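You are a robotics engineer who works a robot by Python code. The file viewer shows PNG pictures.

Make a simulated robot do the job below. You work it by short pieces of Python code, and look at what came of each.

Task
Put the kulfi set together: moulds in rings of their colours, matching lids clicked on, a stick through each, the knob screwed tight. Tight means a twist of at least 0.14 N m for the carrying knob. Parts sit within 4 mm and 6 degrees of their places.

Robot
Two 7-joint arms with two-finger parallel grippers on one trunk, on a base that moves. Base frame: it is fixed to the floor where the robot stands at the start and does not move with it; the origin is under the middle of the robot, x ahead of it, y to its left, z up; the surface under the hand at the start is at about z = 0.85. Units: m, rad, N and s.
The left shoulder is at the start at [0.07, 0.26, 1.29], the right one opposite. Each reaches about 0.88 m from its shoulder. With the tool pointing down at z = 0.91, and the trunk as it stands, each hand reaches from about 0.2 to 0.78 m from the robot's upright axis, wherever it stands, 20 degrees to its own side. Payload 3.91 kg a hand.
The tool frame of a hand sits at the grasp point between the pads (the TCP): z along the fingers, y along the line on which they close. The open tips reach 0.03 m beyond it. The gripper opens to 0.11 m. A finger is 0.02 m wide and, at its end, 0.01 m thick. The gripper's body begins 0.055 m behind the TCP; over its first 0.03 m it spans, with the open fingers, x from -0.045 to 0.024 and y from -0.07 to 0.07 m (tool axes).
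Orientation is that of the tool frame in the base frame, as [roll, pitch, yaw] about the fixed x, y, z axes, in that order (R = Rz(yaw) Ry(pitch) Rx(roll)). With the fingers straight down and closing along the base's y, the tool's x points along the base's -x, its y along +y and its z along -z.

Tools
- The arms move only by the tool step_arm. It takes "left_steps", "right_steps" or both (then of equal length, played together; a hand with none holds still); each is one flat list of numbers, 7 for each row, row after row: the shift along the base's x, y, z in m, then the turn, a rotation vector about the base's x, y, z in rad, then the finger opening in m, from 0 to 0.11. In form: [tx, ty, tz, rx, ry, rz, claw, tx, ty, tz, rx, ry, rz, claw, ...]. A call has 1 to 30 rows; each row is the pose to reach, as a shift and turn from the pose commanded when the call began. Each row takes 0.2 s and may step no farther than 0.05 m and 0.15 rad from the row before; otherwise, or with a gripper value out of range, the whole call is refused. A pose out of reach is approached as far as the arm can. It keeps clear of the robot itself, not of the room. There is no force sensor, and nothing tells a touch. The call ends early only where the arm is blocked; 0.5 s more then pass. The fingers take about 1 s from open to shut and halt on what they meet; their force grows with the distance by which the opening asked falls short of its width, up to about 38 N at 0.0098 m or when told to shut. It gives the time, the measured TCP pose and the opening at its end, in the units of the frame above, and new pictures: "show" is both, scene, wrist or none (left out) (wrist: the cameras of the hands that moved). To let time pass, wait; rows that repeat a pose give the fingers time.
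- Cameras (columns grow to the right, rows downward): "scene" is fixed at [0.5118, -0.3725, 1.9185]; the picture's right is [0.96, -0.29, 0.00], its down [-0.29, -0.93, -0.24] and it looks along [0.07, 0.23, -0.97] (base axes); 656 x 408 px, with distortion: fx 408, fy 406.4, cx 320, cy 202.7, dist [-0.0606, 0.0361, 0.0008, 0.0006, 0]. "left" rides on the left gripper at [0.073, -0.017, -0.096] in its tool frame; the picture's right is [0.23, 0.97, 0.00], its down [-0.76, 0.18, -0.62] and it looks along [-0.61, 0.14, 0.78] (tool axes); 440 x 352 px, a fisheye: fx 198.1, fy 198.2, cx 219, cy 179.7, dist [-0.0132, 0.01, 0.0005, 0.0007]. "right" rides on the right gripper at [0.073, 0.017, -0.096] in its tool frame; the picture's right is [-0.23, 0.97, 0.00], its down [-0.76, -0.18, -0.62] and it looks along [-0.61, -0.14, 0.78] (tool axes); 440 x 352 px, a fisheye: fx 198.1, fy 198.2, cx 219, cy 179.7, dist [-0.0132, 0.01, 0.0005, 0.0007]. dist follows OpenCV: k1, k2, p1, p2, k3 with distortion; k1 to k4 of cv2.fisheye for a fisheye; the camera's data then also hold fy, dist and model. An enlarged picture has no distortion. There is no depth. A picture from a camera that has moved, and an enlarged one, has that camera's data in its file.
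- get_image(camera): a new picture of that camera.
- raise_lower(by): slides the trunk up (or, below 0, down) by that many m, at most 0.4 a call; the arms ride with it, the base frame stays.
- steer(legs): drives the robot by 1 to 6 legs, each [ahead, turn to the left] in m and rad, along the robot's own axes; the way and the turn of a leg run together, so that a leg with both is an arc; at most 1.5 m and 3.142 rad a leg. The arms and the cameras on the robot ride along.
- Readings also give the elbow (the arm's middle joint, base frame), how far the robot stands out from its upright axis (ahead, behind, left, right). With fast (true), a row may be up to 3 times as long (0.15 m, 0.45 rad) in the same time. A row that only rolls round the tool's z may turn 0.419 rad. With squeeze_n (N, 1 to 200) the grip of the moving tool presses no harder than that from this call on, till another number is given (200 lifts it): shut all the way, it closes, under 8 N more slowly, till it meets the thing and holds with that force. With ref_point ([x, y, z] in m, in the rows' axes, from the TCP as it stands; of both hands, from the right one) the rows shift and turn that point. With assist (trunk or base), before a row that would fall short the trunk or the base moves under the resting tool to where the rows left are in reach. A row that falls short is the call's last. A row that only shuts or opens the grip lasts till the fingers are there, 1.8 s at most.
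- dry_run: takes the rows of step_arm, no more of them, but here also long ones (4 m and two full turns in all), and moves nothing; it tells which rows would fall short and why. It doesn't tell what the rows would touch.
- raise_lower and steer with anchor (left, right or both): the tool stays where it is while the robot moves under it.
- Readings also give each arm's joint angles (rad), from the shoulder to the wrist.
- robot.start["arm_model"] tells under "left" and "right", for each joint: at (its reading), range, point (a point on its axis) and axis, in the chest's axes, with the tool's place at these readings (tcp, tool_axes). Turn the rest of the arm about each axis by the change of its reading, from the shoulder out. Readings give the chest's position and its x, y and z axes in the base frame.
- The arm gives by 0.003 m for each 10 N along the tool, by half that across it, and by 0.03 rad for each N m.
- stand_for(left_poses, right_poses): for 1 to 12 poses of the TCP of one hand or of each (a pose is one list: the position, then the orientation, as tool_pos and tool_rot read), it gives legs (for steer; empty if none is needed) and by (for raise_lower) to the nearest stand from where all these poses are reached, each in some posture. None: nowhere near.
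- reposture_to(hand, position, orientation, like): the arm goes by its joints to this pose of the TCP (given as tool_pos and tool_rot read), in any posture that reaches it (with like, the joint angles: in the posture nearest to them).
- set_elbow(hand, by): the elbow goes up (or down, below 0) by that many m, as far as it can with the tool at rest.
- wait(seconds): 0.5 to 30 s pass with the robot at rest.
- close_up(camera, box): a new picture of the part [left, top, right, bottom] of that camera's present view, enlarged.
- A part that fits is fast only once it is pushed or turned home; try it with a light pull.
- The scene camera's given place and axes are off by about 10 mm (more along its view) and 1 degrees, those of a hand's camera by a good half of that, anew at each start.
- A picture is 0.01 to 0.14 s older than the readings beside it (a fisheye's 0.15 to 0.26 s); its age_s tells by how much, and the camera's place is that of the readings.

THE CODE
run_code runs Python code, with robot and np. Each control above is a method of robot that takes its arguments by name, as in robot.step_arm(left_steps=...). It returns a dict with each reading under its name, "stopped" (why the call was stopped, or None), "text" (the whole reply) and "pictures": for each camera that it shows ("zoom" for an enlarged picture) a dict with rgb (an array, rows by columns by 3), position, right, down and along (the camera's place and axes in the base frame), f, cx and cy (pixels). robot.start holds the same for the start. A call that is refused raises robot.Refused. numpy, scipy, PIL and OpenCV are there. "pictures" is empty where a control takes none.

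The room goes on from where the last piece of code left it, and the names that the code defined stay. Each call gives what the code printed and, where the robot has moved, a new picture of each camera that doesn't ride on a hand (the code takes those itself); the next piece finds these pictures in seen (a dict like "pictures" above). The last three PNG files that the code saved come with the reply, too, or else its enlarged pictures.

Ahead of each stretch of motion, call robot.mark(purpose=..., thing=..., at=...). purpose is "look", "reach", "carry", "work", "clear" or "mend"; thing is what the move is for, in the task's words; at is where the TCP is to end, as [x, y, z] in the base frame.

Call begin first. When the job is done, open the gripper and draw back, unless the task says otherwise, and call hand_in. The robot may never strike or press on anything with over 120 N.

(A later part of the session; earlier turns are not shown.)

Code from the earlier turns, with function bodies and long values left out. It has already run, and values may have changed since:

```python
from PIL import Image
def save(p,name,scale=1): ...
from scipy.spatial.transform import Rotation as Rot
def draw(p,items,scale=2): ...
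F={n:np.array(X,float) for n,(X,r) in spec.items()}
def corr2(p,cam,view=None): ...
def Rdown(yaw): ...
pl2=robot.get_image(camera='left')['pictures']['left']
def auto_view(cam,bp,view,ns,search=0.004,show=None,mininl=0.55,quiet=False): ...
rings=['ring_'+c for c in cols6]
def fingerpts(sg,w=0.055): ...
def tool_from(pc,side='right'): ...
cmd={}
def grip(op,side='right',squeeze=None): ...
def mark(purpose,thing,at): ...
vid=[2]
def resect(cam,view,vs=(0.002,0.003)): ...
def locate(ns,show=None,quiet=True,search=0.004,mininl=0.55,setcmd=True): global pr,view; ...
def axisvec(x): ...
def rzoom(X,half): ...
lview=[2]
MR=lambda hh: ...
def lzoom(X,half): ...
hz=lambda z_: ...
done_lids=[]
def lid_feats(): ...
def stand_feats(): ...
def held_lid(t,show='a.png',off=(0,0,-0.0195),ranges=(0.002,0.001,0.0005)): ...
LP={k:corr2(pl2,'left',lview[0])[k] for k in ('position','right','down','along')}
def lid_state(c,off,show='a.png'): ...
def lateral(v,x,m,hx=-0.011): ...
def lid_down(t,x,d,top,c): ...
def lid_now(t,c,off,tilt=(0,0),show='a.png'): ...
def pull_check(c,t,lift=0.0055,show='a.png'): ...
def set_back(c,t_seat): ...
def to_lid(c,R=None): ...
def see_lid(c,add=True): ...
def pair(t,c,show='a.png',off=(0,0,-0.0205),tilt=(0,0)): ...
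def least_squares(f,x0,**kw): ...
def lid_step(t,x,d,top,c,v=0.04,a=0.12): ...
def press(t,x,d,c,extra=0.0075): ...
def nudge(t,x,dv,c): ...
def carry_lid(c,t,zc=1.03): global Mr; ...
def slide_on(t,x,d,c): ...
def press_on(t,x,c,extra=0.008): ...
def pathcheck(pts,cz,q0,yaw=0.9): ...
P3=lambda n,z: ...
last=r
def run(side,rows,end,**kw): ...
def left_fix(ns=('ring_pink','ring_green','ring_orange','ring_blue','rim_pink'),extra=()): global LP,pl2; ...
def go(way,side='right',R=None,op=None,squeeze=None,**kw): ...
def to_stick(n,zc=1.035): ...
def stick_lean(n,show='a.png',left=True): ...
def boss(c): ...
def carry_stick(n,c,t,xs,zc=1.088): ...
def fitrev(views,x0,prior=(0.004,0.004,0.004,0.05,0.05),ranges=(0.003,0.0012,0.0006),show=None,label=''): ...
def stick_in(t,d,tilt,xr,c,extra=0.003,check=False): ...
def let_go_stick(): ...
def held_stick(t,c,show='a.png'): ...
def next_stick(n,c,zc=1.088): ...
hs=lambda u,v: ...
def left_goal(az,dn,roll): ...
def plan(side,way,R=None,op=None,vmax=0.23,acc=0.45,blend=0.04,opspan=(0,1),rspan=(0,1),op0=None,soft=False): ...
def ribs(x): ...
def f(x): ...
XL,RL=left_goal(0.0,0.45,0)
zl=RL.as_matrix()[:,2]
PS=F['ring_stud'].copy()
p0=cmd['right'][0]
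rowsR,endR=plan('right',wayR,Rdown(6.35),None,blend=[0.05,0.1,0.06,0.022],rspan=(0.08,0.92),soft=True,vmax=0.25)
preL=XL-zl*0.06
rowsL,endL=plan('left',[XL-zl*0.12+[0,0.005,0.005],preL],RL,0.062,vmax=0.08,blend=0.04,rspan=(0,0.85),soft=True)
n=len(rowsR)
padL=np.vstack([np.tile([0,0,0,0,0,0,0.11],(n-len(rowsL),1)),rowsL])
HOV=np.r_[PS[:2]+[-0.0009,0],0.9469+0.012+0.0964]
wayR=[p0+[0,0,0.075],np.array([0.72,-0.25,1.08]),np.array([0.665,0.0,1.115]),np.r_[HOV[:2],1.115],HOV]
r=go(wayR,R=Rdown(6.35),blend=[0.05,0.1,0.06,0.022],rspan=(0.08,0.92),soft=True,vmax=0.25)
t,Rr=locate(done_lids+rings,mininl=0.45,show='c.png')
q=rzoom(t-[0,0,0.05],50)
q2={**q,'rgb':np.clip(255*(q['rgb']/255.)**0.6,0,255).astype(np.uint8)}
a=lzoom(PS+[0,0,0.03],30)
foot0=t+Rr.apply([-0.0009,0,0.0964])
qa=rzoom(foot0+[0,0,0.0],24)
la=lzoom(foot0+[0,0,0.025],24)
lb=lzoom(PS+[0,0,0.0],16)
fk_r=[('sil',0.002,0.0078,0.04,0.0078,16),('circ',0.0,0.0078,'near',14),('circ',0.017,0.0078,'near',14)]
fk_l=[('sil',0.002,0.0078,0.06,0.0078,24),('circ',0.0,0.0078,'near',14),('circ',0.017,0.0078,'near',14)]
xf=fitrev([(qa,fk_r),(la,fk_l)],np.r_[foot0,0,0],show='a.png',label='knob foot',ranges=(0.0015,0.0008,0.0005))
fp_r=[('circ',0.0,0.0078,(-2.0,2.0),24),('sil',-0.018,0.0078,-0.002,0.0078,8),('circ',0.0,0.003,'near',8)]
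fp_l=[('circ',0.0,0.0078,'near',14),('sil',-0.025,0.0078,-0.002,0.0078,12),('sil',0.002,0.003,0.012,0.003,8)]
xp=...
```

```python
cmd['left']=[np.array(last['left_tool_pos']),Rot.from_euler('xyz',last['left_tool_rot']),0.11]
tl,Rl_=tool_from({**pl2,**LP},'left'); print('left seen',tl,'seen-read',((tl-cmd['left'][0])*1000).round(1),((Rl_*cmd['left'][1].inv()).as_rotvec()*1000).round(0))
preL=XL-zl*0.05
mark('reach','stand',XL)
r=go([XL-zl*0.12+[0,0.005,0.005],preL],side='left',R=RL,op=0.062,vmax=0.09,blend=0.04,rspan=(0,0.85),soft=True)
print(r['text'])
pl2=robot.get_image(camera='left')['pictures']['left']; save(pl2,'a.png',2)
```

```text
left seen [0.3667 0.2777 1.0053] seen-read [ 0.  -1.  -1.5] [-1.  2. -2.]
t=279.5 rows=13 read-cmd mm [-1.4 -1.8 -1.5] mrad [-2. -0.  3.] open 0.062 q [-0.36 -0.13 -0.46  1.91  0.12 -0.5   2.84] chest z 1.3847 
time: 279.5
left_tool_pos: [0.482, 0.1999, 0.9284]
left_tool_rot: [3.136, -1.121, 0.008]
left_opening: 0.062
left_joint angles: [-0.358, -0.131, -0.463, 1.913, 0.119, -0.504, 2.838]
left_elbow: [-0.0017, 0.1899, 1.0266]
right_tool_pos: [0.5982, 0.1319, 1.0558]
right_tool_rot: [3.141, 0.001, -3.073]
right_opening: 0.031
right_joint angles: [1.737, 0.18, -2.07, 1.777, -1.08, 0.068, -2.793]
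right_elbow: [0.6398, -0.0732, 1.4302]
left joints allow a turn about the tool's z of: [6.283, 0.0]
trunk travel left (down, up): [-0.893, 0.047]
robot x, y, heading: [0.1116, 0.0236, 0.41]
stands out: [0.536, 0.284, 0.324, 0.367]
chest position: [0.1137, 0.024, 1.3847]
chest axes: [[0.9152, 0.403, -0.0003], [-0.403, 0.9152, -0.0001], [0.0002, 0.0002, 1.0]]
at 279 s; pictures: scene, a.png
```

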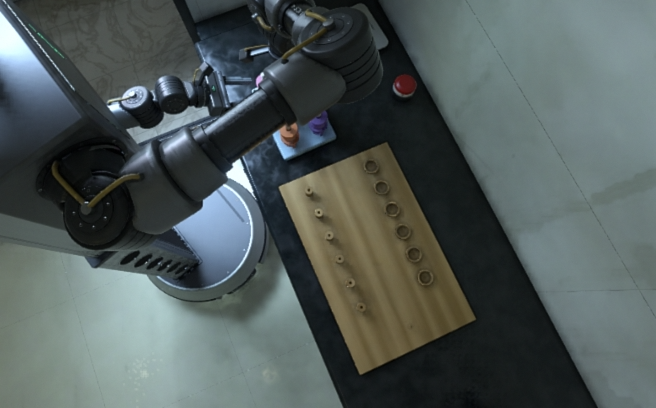

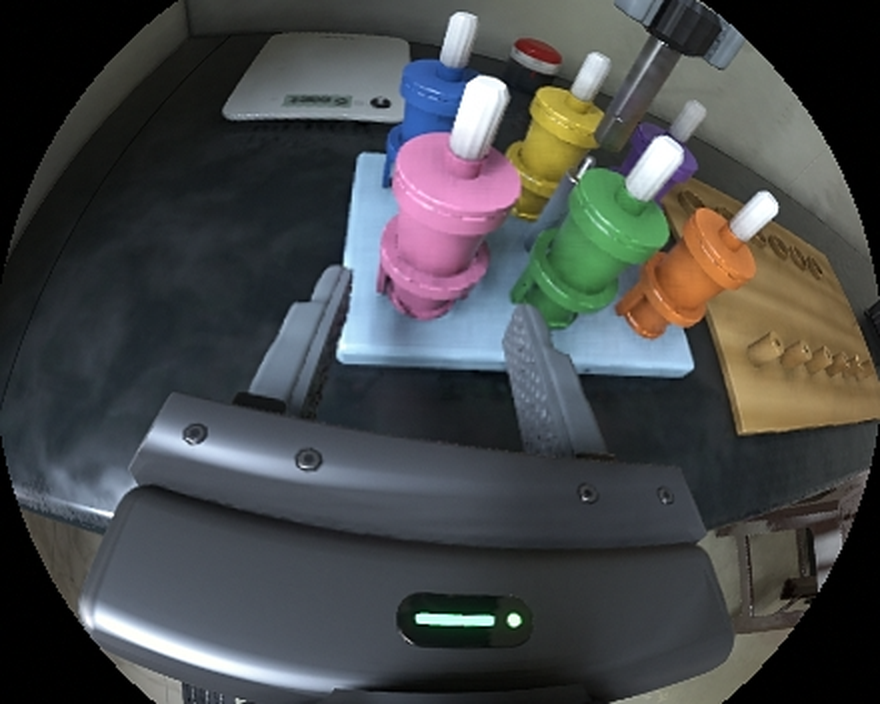

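```python
def locateL(ns,show='c.png',search=0.005,mininl=0.36):
    global pl2,LP
    vid[0]+=1; v=vid[0]
    pl2=robot.get_image(camera='left')['pictures']['left']
    auto_view('left',pl2,v,list(ns),search=search,mininl=mininl,quiet=False,show=show)
    e=resect('left',v); lview[0]=v; new=corr2(pl2,'left',v); LP={k:new[k] for k in LP}
    t,R=tool_from(new,'left'); print(e); print('left tcp',t,'seen-cmd',((t-cmd['left'][0])*1000).round(1),((R*cmd['left'][1].inv()).as_rotvec()*1000).round(0))
    return t,R
tl,Rl_=locateL(['ring_pink','ring_green','ring_orange','top_pink','top_green','top_blue','top_orange','top_yellow'])
a=lzoom(tl+Rl_.apply([0,0,0.04]),65)
pts=np.vstack([fingerpts(s_,0.031) for s_ in (1,-1)])
th=np.linspace(0,2*np.pi,60); ringp=F['ring_pink']+0.0252*np.c_[np.cos(th),np.sin(th),0*th]
Image.fromarray(draw(a,[(tl+Rl_.apply(pts),(255,0,0)),(ringp,(0,255,0)),(ringp-[0,0,0.008],(0,0,255))],2)).save('a.png')
```

```text
ring_pink d=[ 0.3 -1.8] r=25.05 inl=0.58
ring_green d=[ 0.1 -0.8] r=25.01 inl=0.71
ring_orange d=[-0.2 -0.1] r=25.14 inl=0.57
top_pink d=[-0.2 -1.6] r=23.47 inl=0.69
top_green d=[-1.2 -0.1] r=23.50 inl=0.79
top_blue d=[-1.2 -2.2] r=23.85 inl=0.51
top_orange d=[-0.7  0.7] r=23.64 inl=0.82
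top_yellow d=[-3.1 -0.6] r=23.72 inl=0.60
{'ring_pink': 0.15, 'ring_green': 0.12, 'ring_orange': 0.12, 'top_pink': 0.07, 'top_green': 0.27, 'top_blue': 0.28, 'top_orange': 0.27, 'top_yellow': 0.43}
left tcp [0.4814 0.2016 0.9302] seen-cmd [-2.  -0.1  0.3] [-6.  0.  2.]
at 279 s; pictures: c.png, a.png
```

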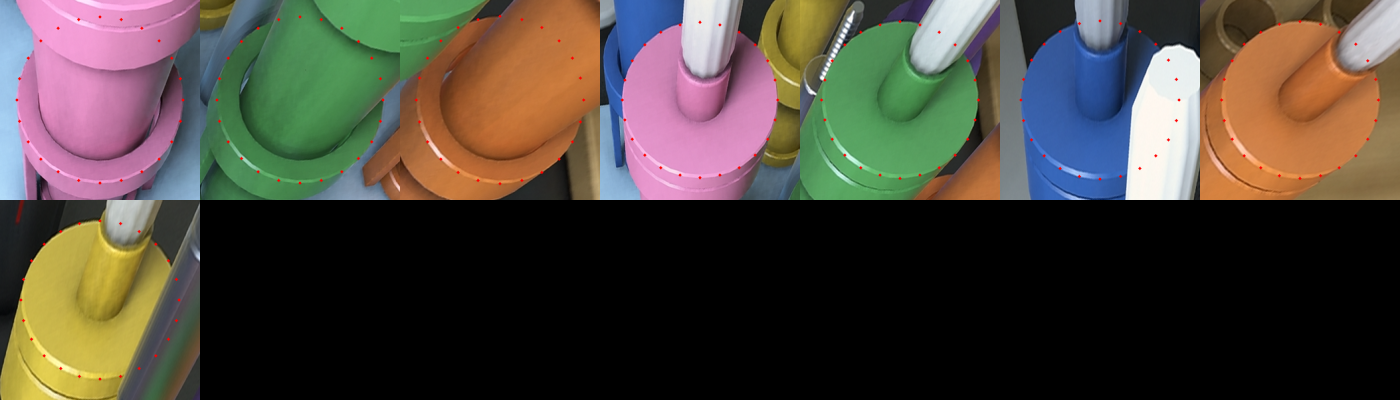

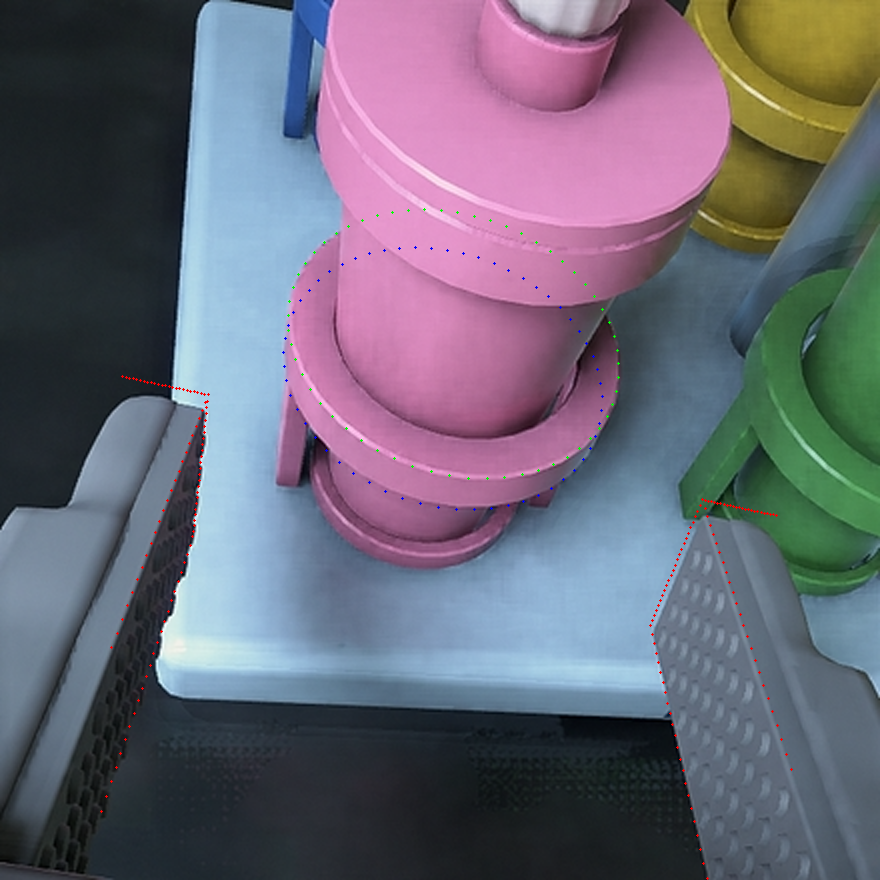

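```python
tg=XL+[0.002,0.0,0.0005]
mark('reach','stand',tg)
r=go([tg],side='left',vmax=0.09,soft=True)
tl,Rl_=locateL(['ring_pink','ring_green','ring_orange','top_pink','top_green','top_blue','top_orange','top_yellow'])
a=lzoom(tl+Rl_.apply([0,0,0.02]),75)
Image.fromarray(draw(a,[(tl+Rl_.apply(pts),(255,0,0)),(ringp,(0,255,0)),(ringp-[0,0,0.008],(0,0,255))],2)).save('a.png')
print('ring in tool',(Rl_.inv().apply(F['ring_pink']-[0,0,0.004]-tl)*1000).round(1))
save(pl2,'b.png',2)
```

```text
t=280.9 rows=6 read-cmd mm [-1.1 -1.7 -0.6] mrad [-3. -1. -2.] open 0.062 q [-0.22 -0.14 -0.49  1.74  0.15 -0.46  2.89] chest z 1.3849 
ring_pink d=[ 1.4 -0.9] r=25.02 inl=0.54
ring_green d=[1.1 0.2] r=25.00 inl=0.65
ring_orange d=[0.9 1. ] r=24.99 inl=0.56
top_pink d=[ 0.8 -0.6] r=23.40 inl=0.74
top_green d=[-0.   1.2] r=23.45 inl=0.81
top_blue d=[-0.1 -1.2] r=23.87 inl=0.47
top_orange d=[0.5 1.8] r=23.80 inl=0.79
top_yellow d=[-2.   0.6] r=23.75 inl=0.62
{'ring_pink': 0.15, 'ring_green': 0.11, 'ring_orange': 0.11, 'top_pink': 0.05, 'top_green': 0.28, 'top_blue': 0.24, 'top_orange': 0.28, 'top_yellow': 0.39}
left tcp [0.5295 0.2013 0.9089] seen-cmd [-1.  -0.4  0.2] [-5. -1.  1.]
ring in tool [ 2.9 -0.4 18.5]
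at 281 s; pictures: scene, c.png, a.png, b.png
```

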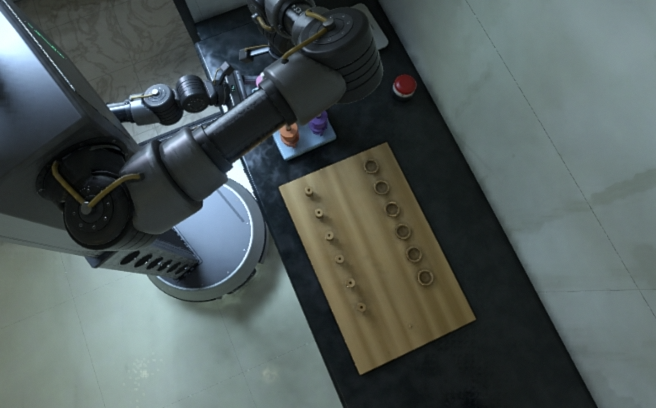

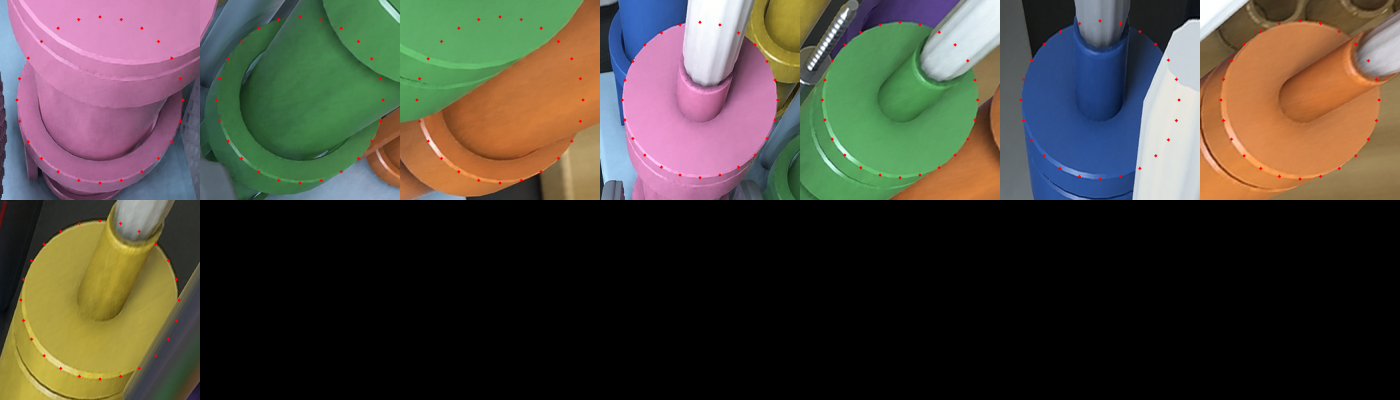

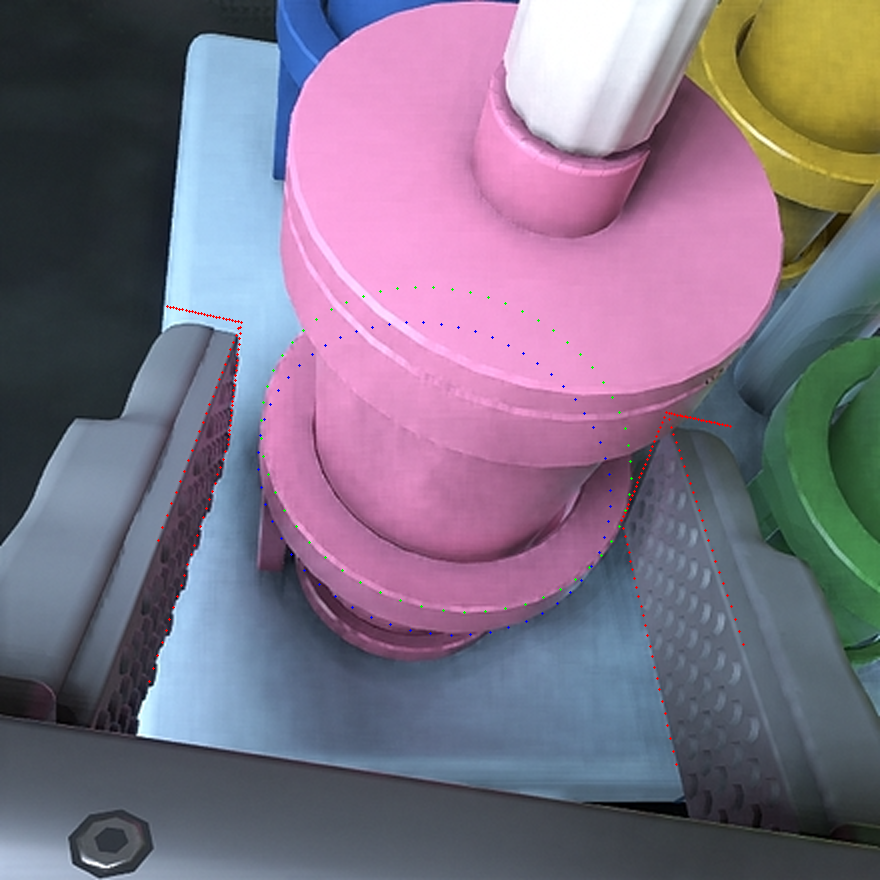

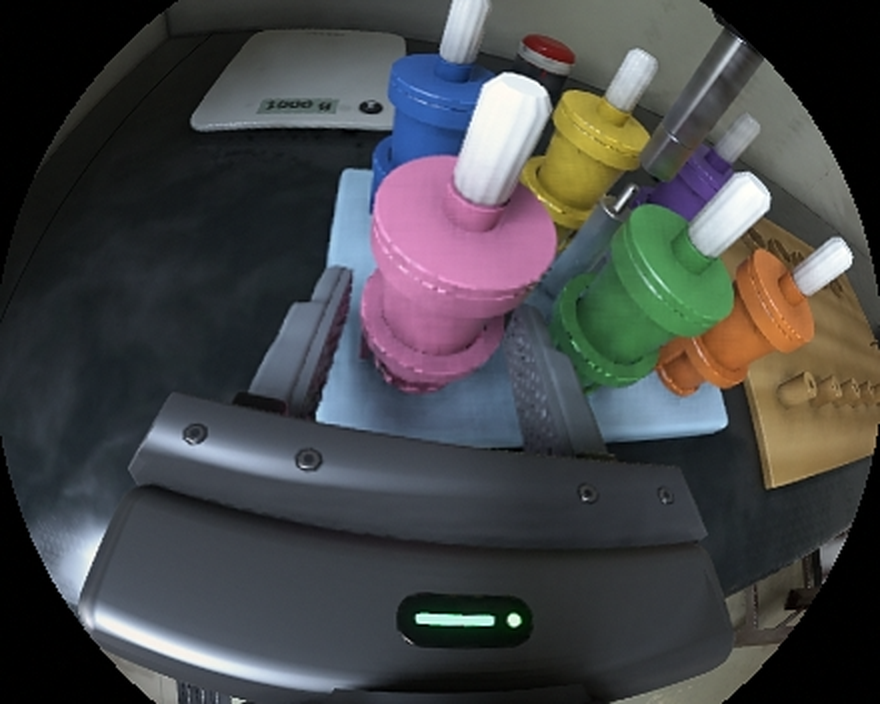

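```python
r=grip(0.0,side='left',squeeze=20)
print(r['left_opening'],r['right_opening'],r['right_tool_pos'])
tl,Rl_=locateL(['ring_pink','ring_green','ring_orange','top_pink','top_green','top_blue','top_orange','top_yellow'])
def meas_knob(foot_guess=None,post=True):
    global t,Rr,xf,xp,qa,la
    t,Rr=locate(['top_green','top_blue','top_orange','top_pink','top_purple','top_yellow'],mininl=0.45)
    foot0=t+Rr.apply([-0.0003,-0.0008,0.0954]) if foot_guess is None else foot_guess
    qa=rzoom(foot0,24); la=lzoom(foot0+[0,0,0.003],34)
    fk_l=[('sil',0.002,0.0078,0.035,0.0078,20),('circ',0.0,0.0078,'near',14),('circ',0.017,0.0078,'near',14)]
    xf=fitrev([(qa,fk_r),(la,fk_l)],np.r_[foot0,0,0],show='a.png',label='knob foot',ranges=(0.0015,0.0008,0.0005))
    if post:
        fp_l=[('circ',0.0,0.0078,'near',14),('sil',-0.02,0.0078,-0.002,0.0078,12),('sil',0.002,0.003,0.012,0.003,8)]
        xp=fitrev([(qa,fp_r),(la,fp_l)],np.r_[PS,0,0],prior=(0.003,0.003,0.003,0.003,0.003),show='b.png',label='post',ranges=(0.0015,0.0008,0.0005))
    print('foot-post mm',((xf-xp)[:3]*1000).round(1),'foot in tool',(Rr.inv().apply(xf[:3]-t)*1000).round(1),'axis in tool',Rr.inv().apply(axisvec(xf)).round(4))
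meas_knob()
```

```text
t=282.1 rows=1 read-cmd mm [-0.8 -1.2 -0.1] mrad [-3. -1. -2.] open 0.05 q [-0.22 -0.14 -0.48  1.74  0.15 -0.46  2.89] chest z 1.3849 
0.05 0.031 [0.5981, 0.1318, 1.0557]
ring_pink d=[ 0.3 -0.9] r=25.11 inl=0.50
ring_green d=[ 0.1 -0.3] r=25.15 inl=0.60
ring_orange d=[-0.2  0.2] r=24.98 inl=0.57
top_pink d=[-0.  -0.7] r=23.56 inl=0.81
top_green d=[-0.7  0.5] r=23.62 inl=0.81
top_blue d=[-0.4 -1.2] r=24.06 inl=0.50
top_orange d=[-0.2  0.7] r=23.86 inl=0.75
top_yellow d=[-2.1  0.1] r=23.84 inl=0.56
{'ring_pink': 0.14, 'ring_green': 0.1, 'ring_orange': 0.02, 'top_pink': 0.08, 'top_green': 0.26, 'top_blue': 0.26, 'top_orange': 0.28, 'top_yellow': 0.34}
left tcp [0.5312 0.2019 0.9089] seen-cmd [0.7 0.2 0.2] [-5. -2.  3.]
view 96 res mm {'top_green': 0.06, 'top_blue': 0.27, 'top_orange': 0.32, 'top_pink': 0.23, 'top_purple': 0.48}
  tcp [0.5984 0.1329 1.0549] seen-cmd mm [-0.7 -0.9 -0.4] mrad [2. 0. 3.] seen-read [ 0.3  1.1 -0.8]
knob foot fit [0.5988 0.1325 0.9593] tilt mrad [0. 5.] inl [0.92, 0.75]
post fit [0.6005 0.1336 0.9328] tilt mrad [-2. -3.] inl [0.85, 0.56]
foot-post mm [-1.7 -1.1 26.6] foot in tool [-0.3 -0.7 95.6] axis in tool [-0.0005  0.0073 -1.    ]
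at 282 s; pictures: scene, c.png, a.png, b.png
```

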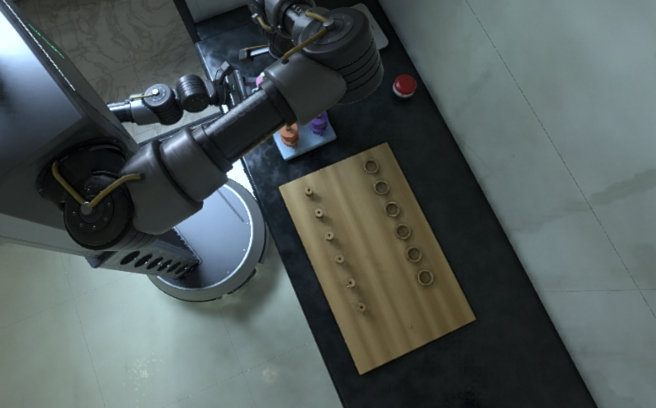

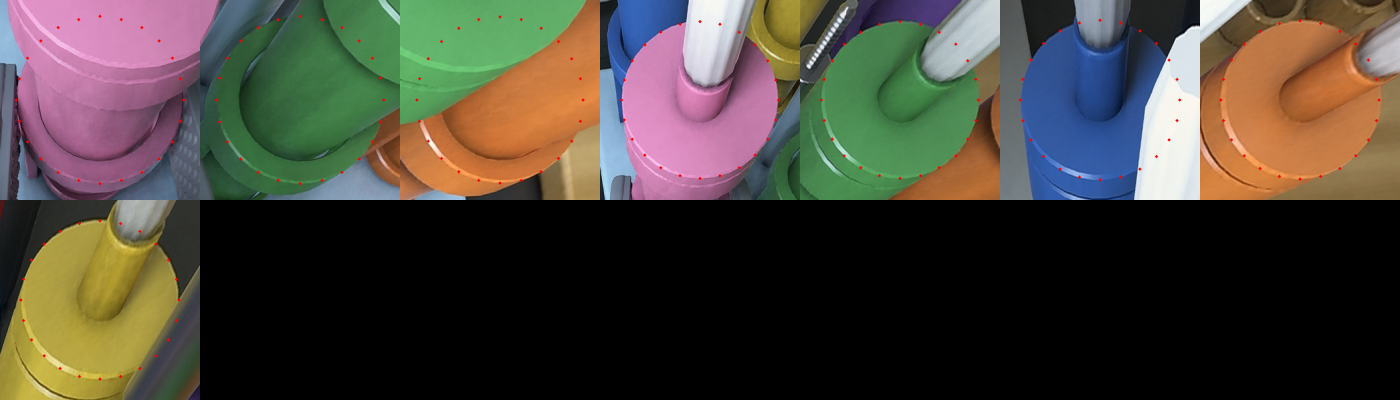

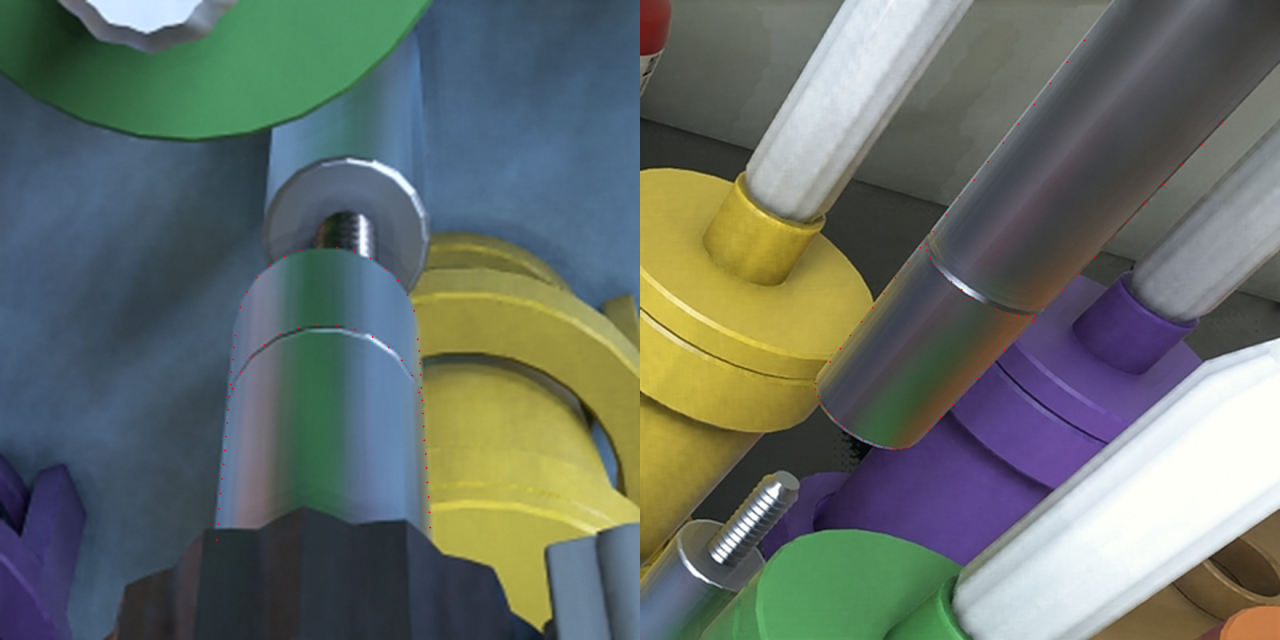

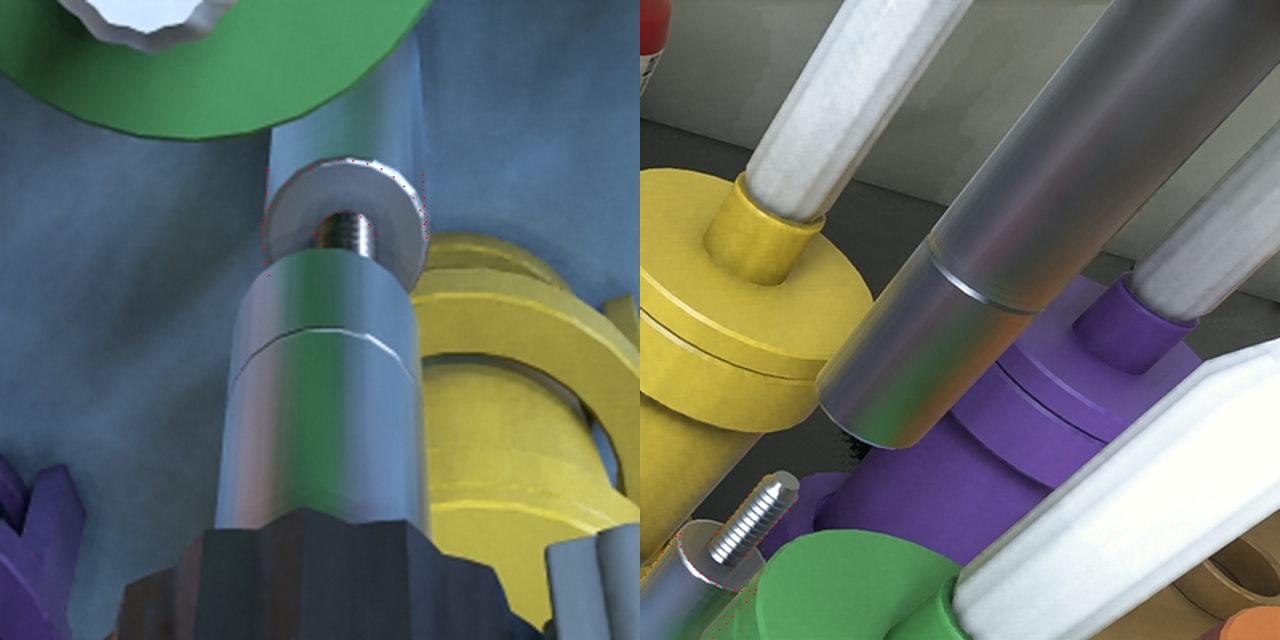

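```python
p0=cmd['right'][0].copy()
tg=p0+[0.0016,0.0011,-0.0102]
mark('carry','knob',tg)
r=go([p0+[0.0016,0.0011,-0.004],tg],vmax=0.03,soft=True,blend=0.003)
tl,Rl_=locateL(['ring_pink','ring_green','ring_orange','top_pink','top_green','top_blue','top_orange','top_yellow'])
meas_knob()
```

```text
t=283.0 rows=3 read-cmd mm [-1.3 -0.9 -0.2] mrad [1. 0. 3.] open 0.031 q [ 1.72  0.17 -2.08  1.76 -1.07  0.06 -2.81] chest z 1.3849 
ring_pink d=[-0.8 -0.2] r=25.06 inl=0.46
ring_green d=[-0.8  0.9] r=25.03 inl=0.68
ring_orange d=[-1.   1.8] r=24.86 inl=0.54
top_pink d=[-1.3  0.1] r=23.41 inl=0.79
top_green d=[-1.9  1.9] r=23.49 inl=0.82
top_blue d=[-2.3 -0.2] r=23.81 inl=0.56
top_orange d=[-1.3  2.5] r=23.73 inl=0.76
top_yellow d=[-4.   1.5] r=23.67 inl=0.57
{'ring_pink': 0.19, 'ring_green': 0.12, 'ring_orange': 0.06, 'top_pink': 0.08, 'top_green': 0.26, 'top_blue': 0.22, 'top_orange': 0.28, 'top_yellow': 0.37}
left tcp [0.5311 0.202  0.9089] seen-cmd [0.7 0.3 0.3] [-5. -1.  2.]
view 98 res mm {'top_green': 0.06, 'top_blue': 0.29, 'top_orange': 0.33, 'top_pink': 0.16, 'top_purple': 0.68}
  tcp [0.5995 0.134  1.0465] seen-cmd mm [-1.3 -0.9  1.4] mrad [1. 0. 4.] seen-read [0.  0.  1.6]
knob foot fit [0.6    0.1334 0.9505] tilt mrad [2. 9.] inl [0.88, 0.79]
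post fit [0.6005 0.1337 0.9327] tilt mrad [-2. -4.] inl [0.79, 0.65]
foot-post mm [-0.5 -0.2 17.8] foot in tool [-0.4 -0.8 96. ] axis in tool [-0.0032  0.0104 -0.9999]
at 283 s; pictures: scene, c.png, a.png, b.png
```

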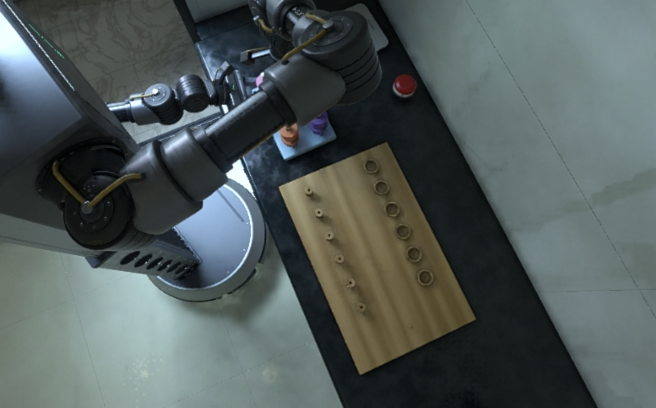

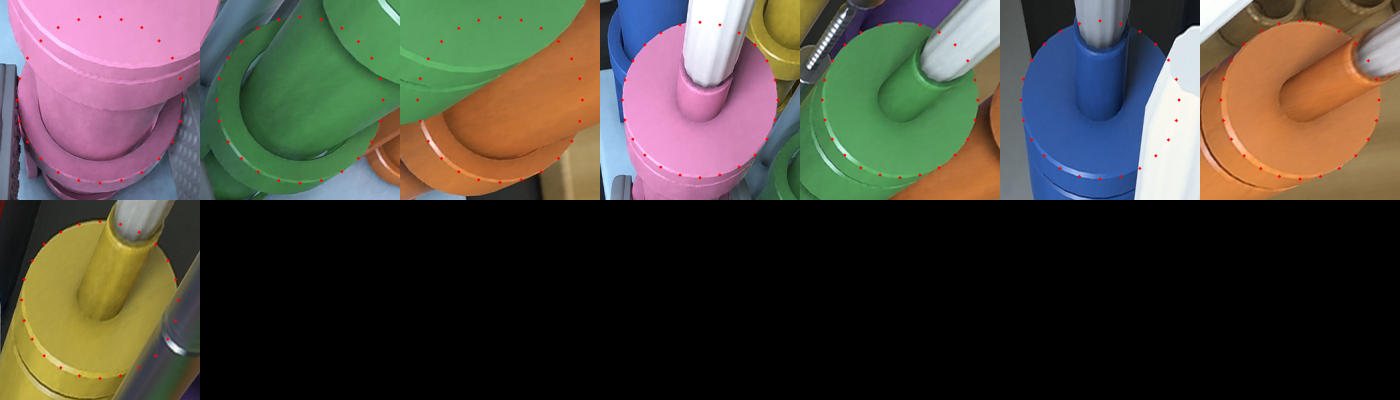

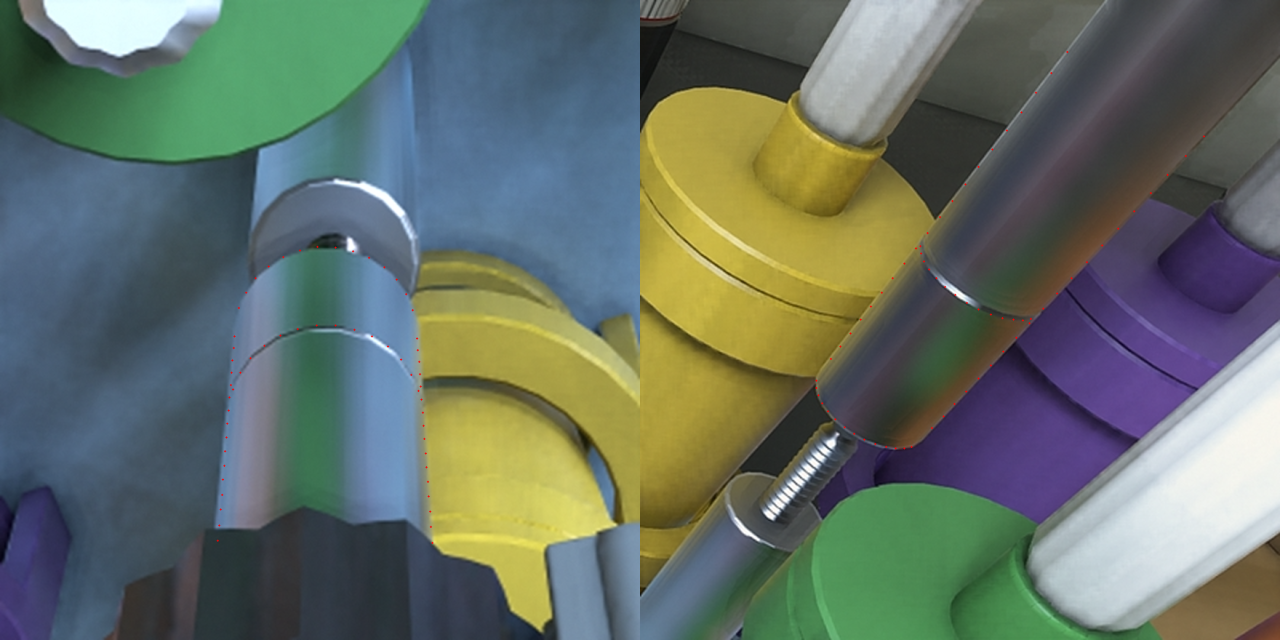

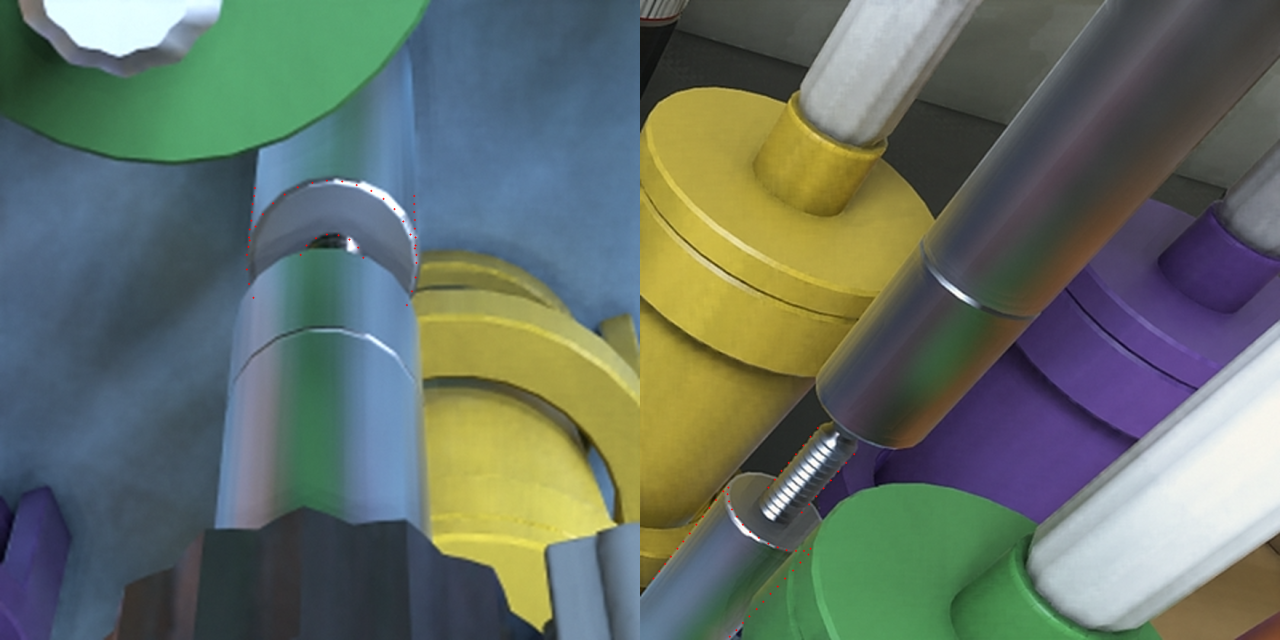

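```python
p0=cmd['right'][0].copy()
tg=p0+[0.0004,0.0002,-0.010]
mark('carry','knob',tg)
r=go([tg],vmax=0.02,soft=True)
tl,Rl_=locateL(['ring_pink','ring_green','ring_orange','top_pink','top_green','top_blue','top_orange','top_yellow'],show=None)
meas_knob()
```

```text
t=284.0 rows=3 read-cmd mm [-1.9 -2.5 -0.3] mrad [1. 0. 1.] open 0.031 q [ 1.7   0.17 -2.09  1.74 -1.06  0.04 -2.82] chest z 1.3849 
ring_pink d=[-0.8 -0.2] r=25.05 inl=0.43
ring_green d=[-0.9  1. ] r=25.00 inl=0.68
ring_orange d=[-1.   1.9] r=24.92 inl=0.60
top_pink d=[-1.3  0.1] r=23.41 inl=0.76
top_green d=[-2.  2.] r=23.46 inl=0.79
top_blue d=[-2.5 -0.2] r=23.78 inl=0.50
top_orange d=[-1.4  2.7] r=23.71 inl=0.75
top_yellow d=[-4.3  1.6] r=23.62 inl=0.56
{'ring_pink': 0.19, 'ring_green': 0.11, 'ring_orange': 0.11, 'top_pink': 0.07, 'top_green': 0.28, 'top_blue': 0.2, 'top_orange': 0.28, 'top_yellow': 0.42}
left tcp [0.5311 0.202  0.9089] seen-cmd [0.7 0.3 0.2] [-6. -1.  1.]
view 100 res mm {'top_green': 0.1, 'top_blue': 0.3, 'top_orange': 0.36, 'top_pink': 0.21, 'top_purple': 0.71}
  tcp [0.6003 0.1346 1.035 ] seen-cmd mm [-0.8 -0.6 -0.1] mrad [0. 1. 3.] seen-read [1.  2.  0.2]
knob foot fit [0.6008 0.1339 0.9389] tilt mrad [-8.  4.] inl [0.83, 0.68]
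post fit [0.6005 0.1337 0.9328] tilt mrad [-0. -0.] inl [0.65, 0.54]
foot-post mm [0.3 0.2 6.2] foot in tool [-0.5 -0.7 96. ] axis in tool [ 0.0092  0.0048 -0.9999]
at 284 s; pictures: scene, a.png, b.png
```

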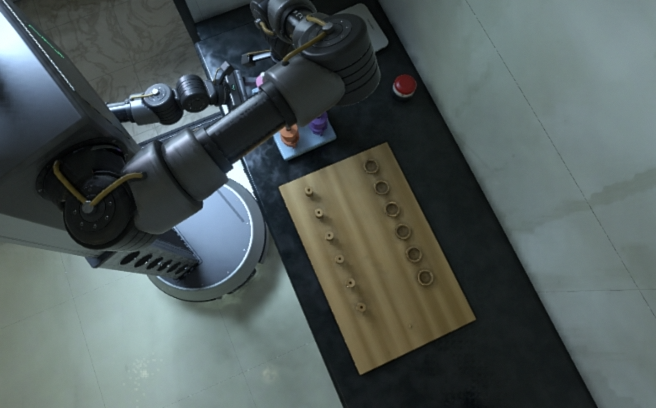

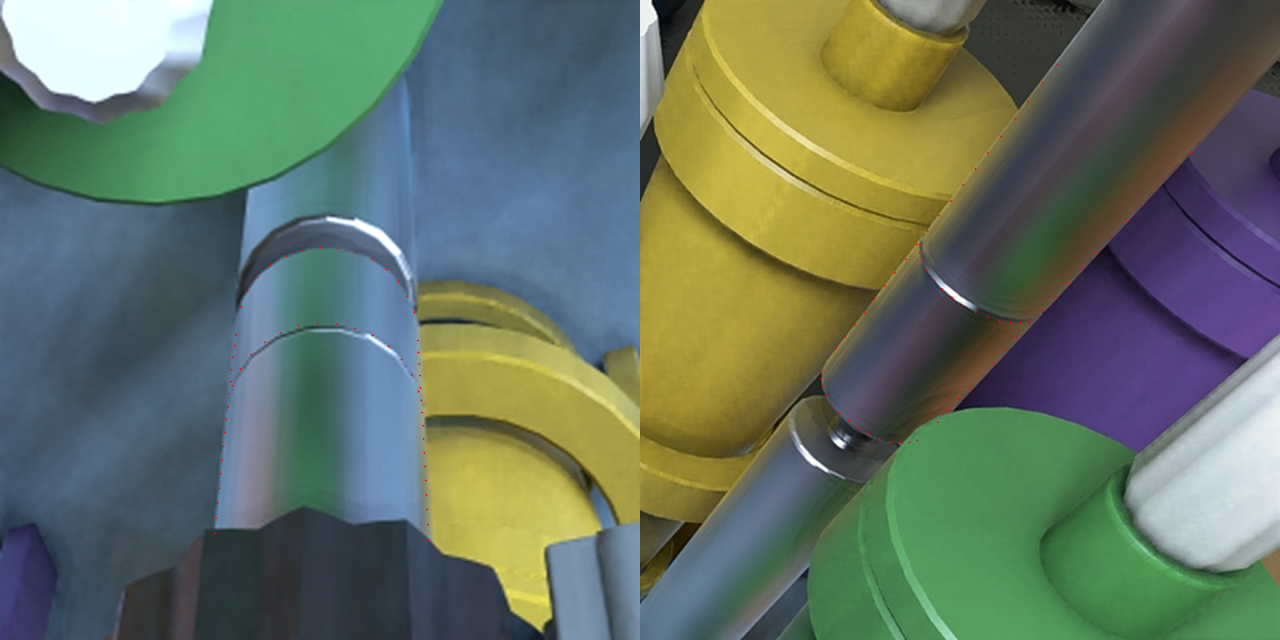

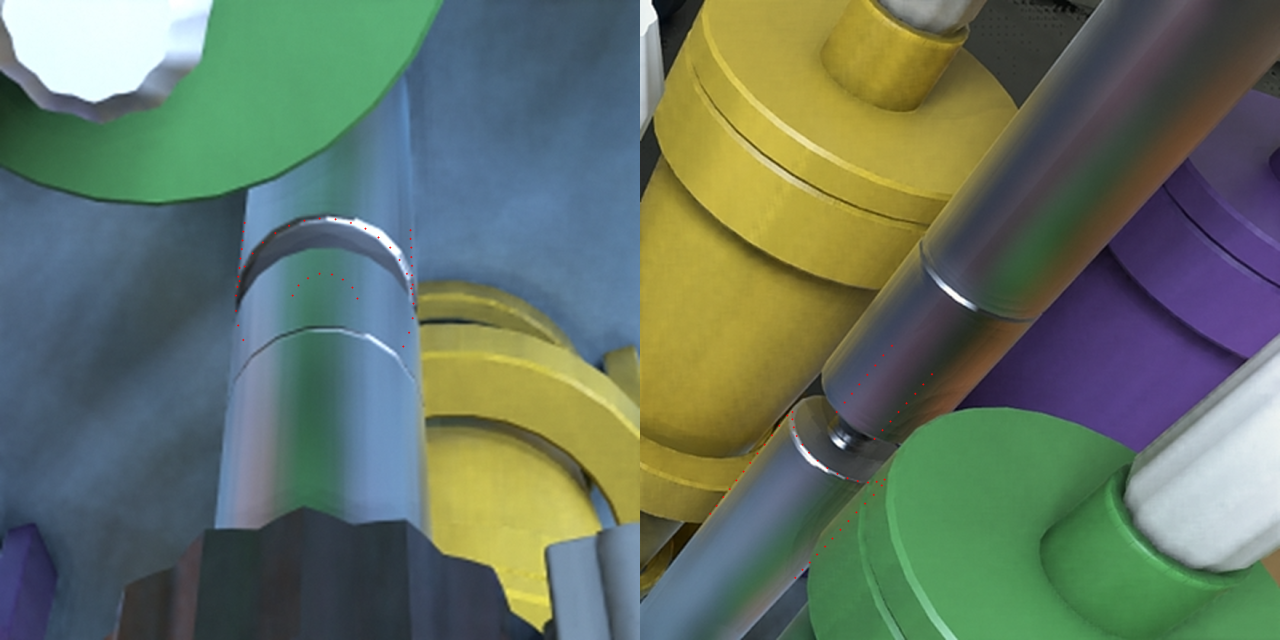

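```python
p0=cmd['right'][0].copy()
tg=p0+[-0.0002,-0.0001,-0.005]
mark('carry','knob',tg)
r=go([tg],vmax=0.015,soft=True)
import io,contextlib
def quietL():
    global tl,Rl_
    with contextlib.redirect_stdout(io.StringIO()):
        tl,Rl_=locateL(['ring_pink','ring_green','ring_orange','top_pink','top_green','top_blue','top_orange','top_yellow'],show=None)
    print('left tcp in stand frame',tl,((Rl_*cmd['left'][1].inv()).as_rotvec()*1000).round(0))
quietL()
meas_knob(post=False)
save(lzoom(PS+[0,0,0.004],16),'b.png',2)
```

```text
t=284.6 rows=2 read-cmd mm [-0.7 -1.9  3.2] mrad [1. 0. 1.] open 0.031 q [ 1.69  0.17 -2.09  1.73 -1.06  0.04 -2.82] chest z 1.3831 
left tcp in stand frame [0.5312 0.202  0.9088] [-4. -1. -0.]
view 102 res mm {'top_green': 0.19, 'top_blue': 0.11, 'top_orange': 0.05, 'top_pink': 0.21}
  tcp [0.5998 0.134  1.0331] seen-cmd mm [-1.2 -1.   3. ] mrad [-0.  1.  1.] seen-read [-0.5  0.9 -0.2]
knob foot fit [0.6    0.134  0.9373] tilt mrad [ 1. -7.] inl [0.78, 0.84]
foot-post mm [-0.6  0.4  4.5] foot in tool [-0.3 -0.  95.8] axis in tool [ 0.0007 -0.0074 -1.    ]
at 285 s; pictures: scene, a.png, b.png
```

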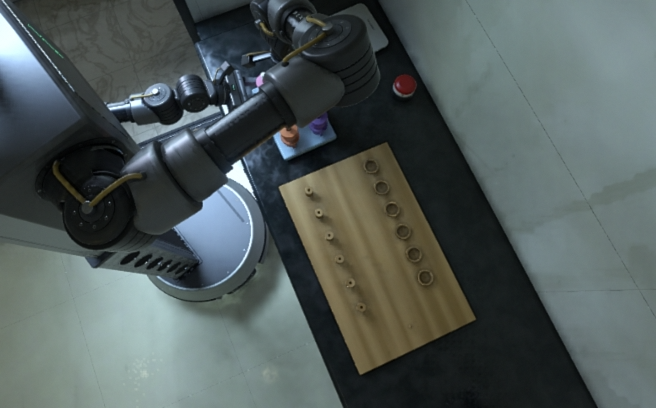

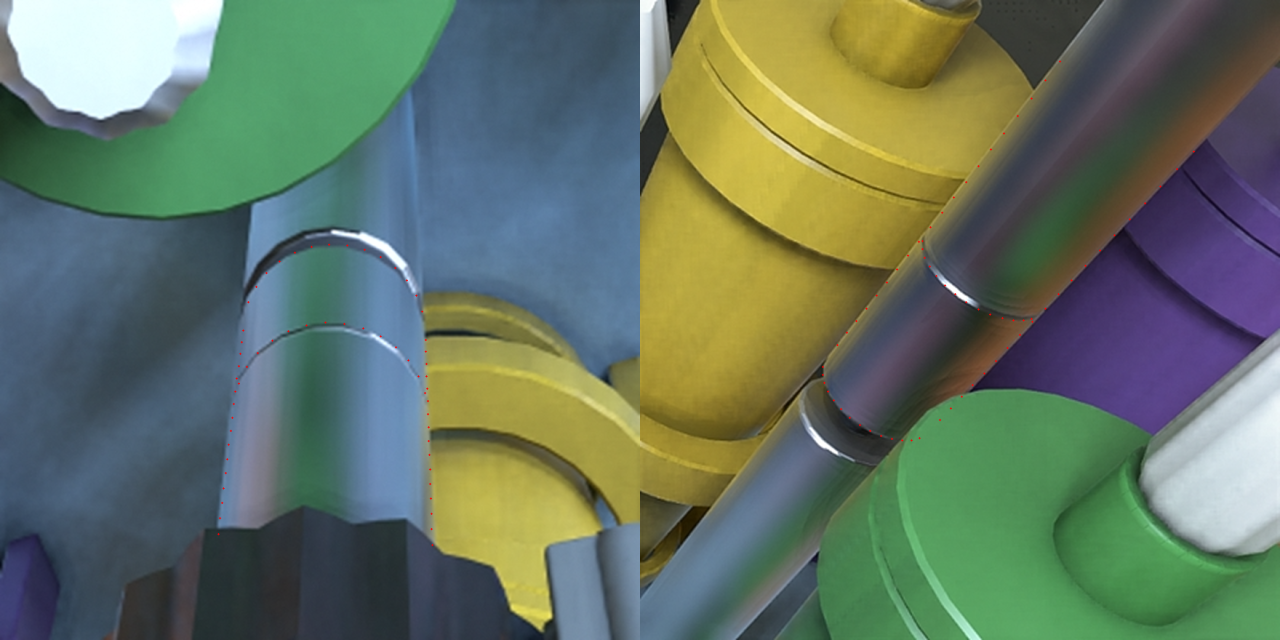

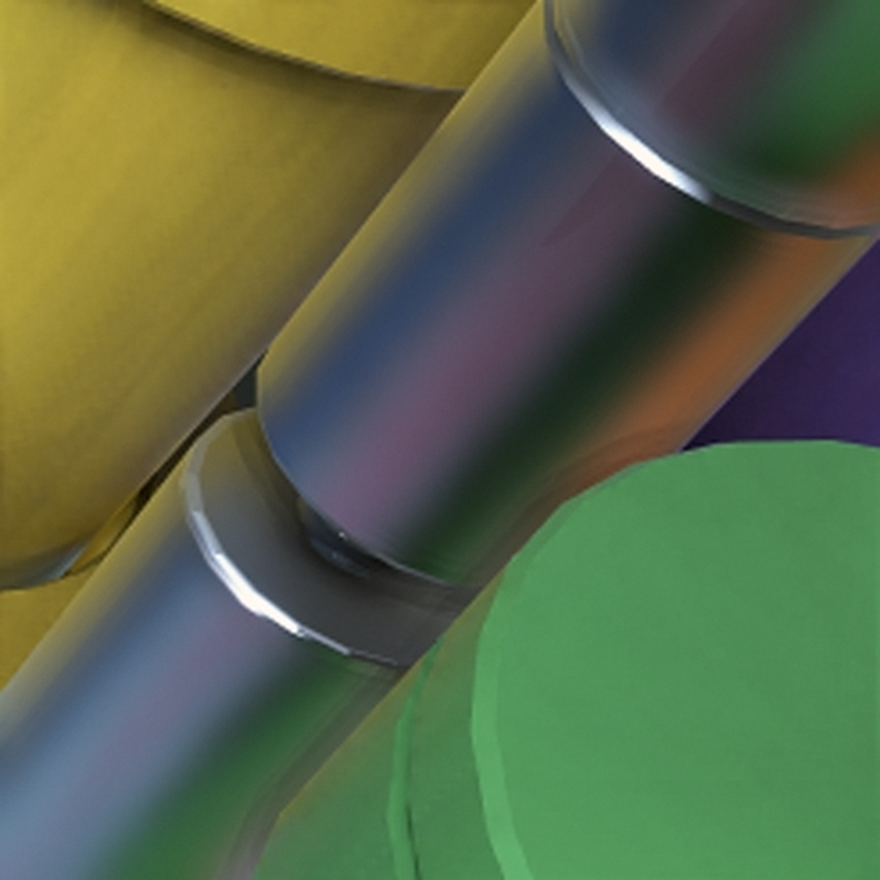

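```python
YAW=6.35
def twist(ang,dz=0.0,step=0.25,**kw):
    global YAW
    p,R,o=cmd['right']; n=int(np.ceil(abs(ang)/step))+1
    u=np.arange(1,n+1)/n; u=0.7*u+0.3*(3*u*u-2*u**3)
    rows=np.array([[0,0,dz*k,0,0,-ang*k,o] for k in u])
    r=run('right',rows,[p+[0,0,dz],Rot.from_rotvec([0,0,-ang])*R,o],**kw); YAW-=ang
    return r
def gap(name='b.png'):
    global lg
    quietL(); lg=lzoom(PS+[0,0,0.008],18)
    return lg
mark('work','knob',cmd['right'][0])
try:
    r=twist(2.9)
except robot.Refused as e:
    print('refused',e); r=twist(2.9,step=0.13)
print(r['text'])
g=gap(); 
circ=lambda z:np.r_[xp[:2],0]+np.c_[0.0078*np.cos(th),0.0078*np.sin(th),z+0*th]
Image.fromarray(draw(g,[(circ(0.9328),(255,0,0)),(circ(0.9368),(0,255,0)),(circ(0.9368+0.017),(0,255,0))],2)).save('b.png')
pr=robot.get_image(camera='right')['pictures']['right']; vid[0]+=1; view=vid[0]
t,Rr=tool_from(corr2(pr,'right',view)); q=rzoom(t-[0,0,0.05],50)
save({**q,'rgb':np.clip(255*(q['rgb']/255.)**0.6,0,255).astype(np.uint8)},'a.png',2)
```

```text
t=287.7 rows=13 read-cmd mm [-3.3 -1.5  4. ] mrad [3. 3. 9.] open 0.031 q [ 1.59  0.21 -1.93  1.71 -1.21 -0.02  0.02] chest z 1.3854 
time: 287.7
left_tool_pos: [0.5291, 0.2015, 0.9086]
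left_tool_rot: [3.139, -1.122, 0.0]
left_opening: 0.05
left_joint angles: [-0.208, -0.124, -0.501, 1.726, 0.154, -0.457, 2.913]
left_elbow: [0.0505, 0.2136, 1.016]
right_tool_pos: [0.5977, 0.1335, 1.0341]
right_tool_rot: [-3.138, 0.002, 0.317]
right_opening: 0.031
right_joint angles: [1.592, 0.211, -1.934, 1.709, -1.21, -0.024, 0.016]
right_elbow: [0.6455, -0.0828, 1.3867]
right joints allow a turn about the tool's z of: [2.967, -3.142]
trunk travel left (down, up): [-0.893, 0.047]
robot x, y, heading: [0.1116, 0.0236, 0.41]
stands out: [0.589, 0.284, 0.324, 0.378]
chest position: [0.1117, 0.0229, 1.3854]
chest axes: [[0.9152, 0.403, 0.0006], [-0.403, 0.9152, -0.0001], [-0.0006, -0.0001, 1.0]]
left tcp in stand frame [0.5309 0.202  0.909 ] [-4. -1. -3.]
at 288 s; pictures: scene, b.png, a.png
```

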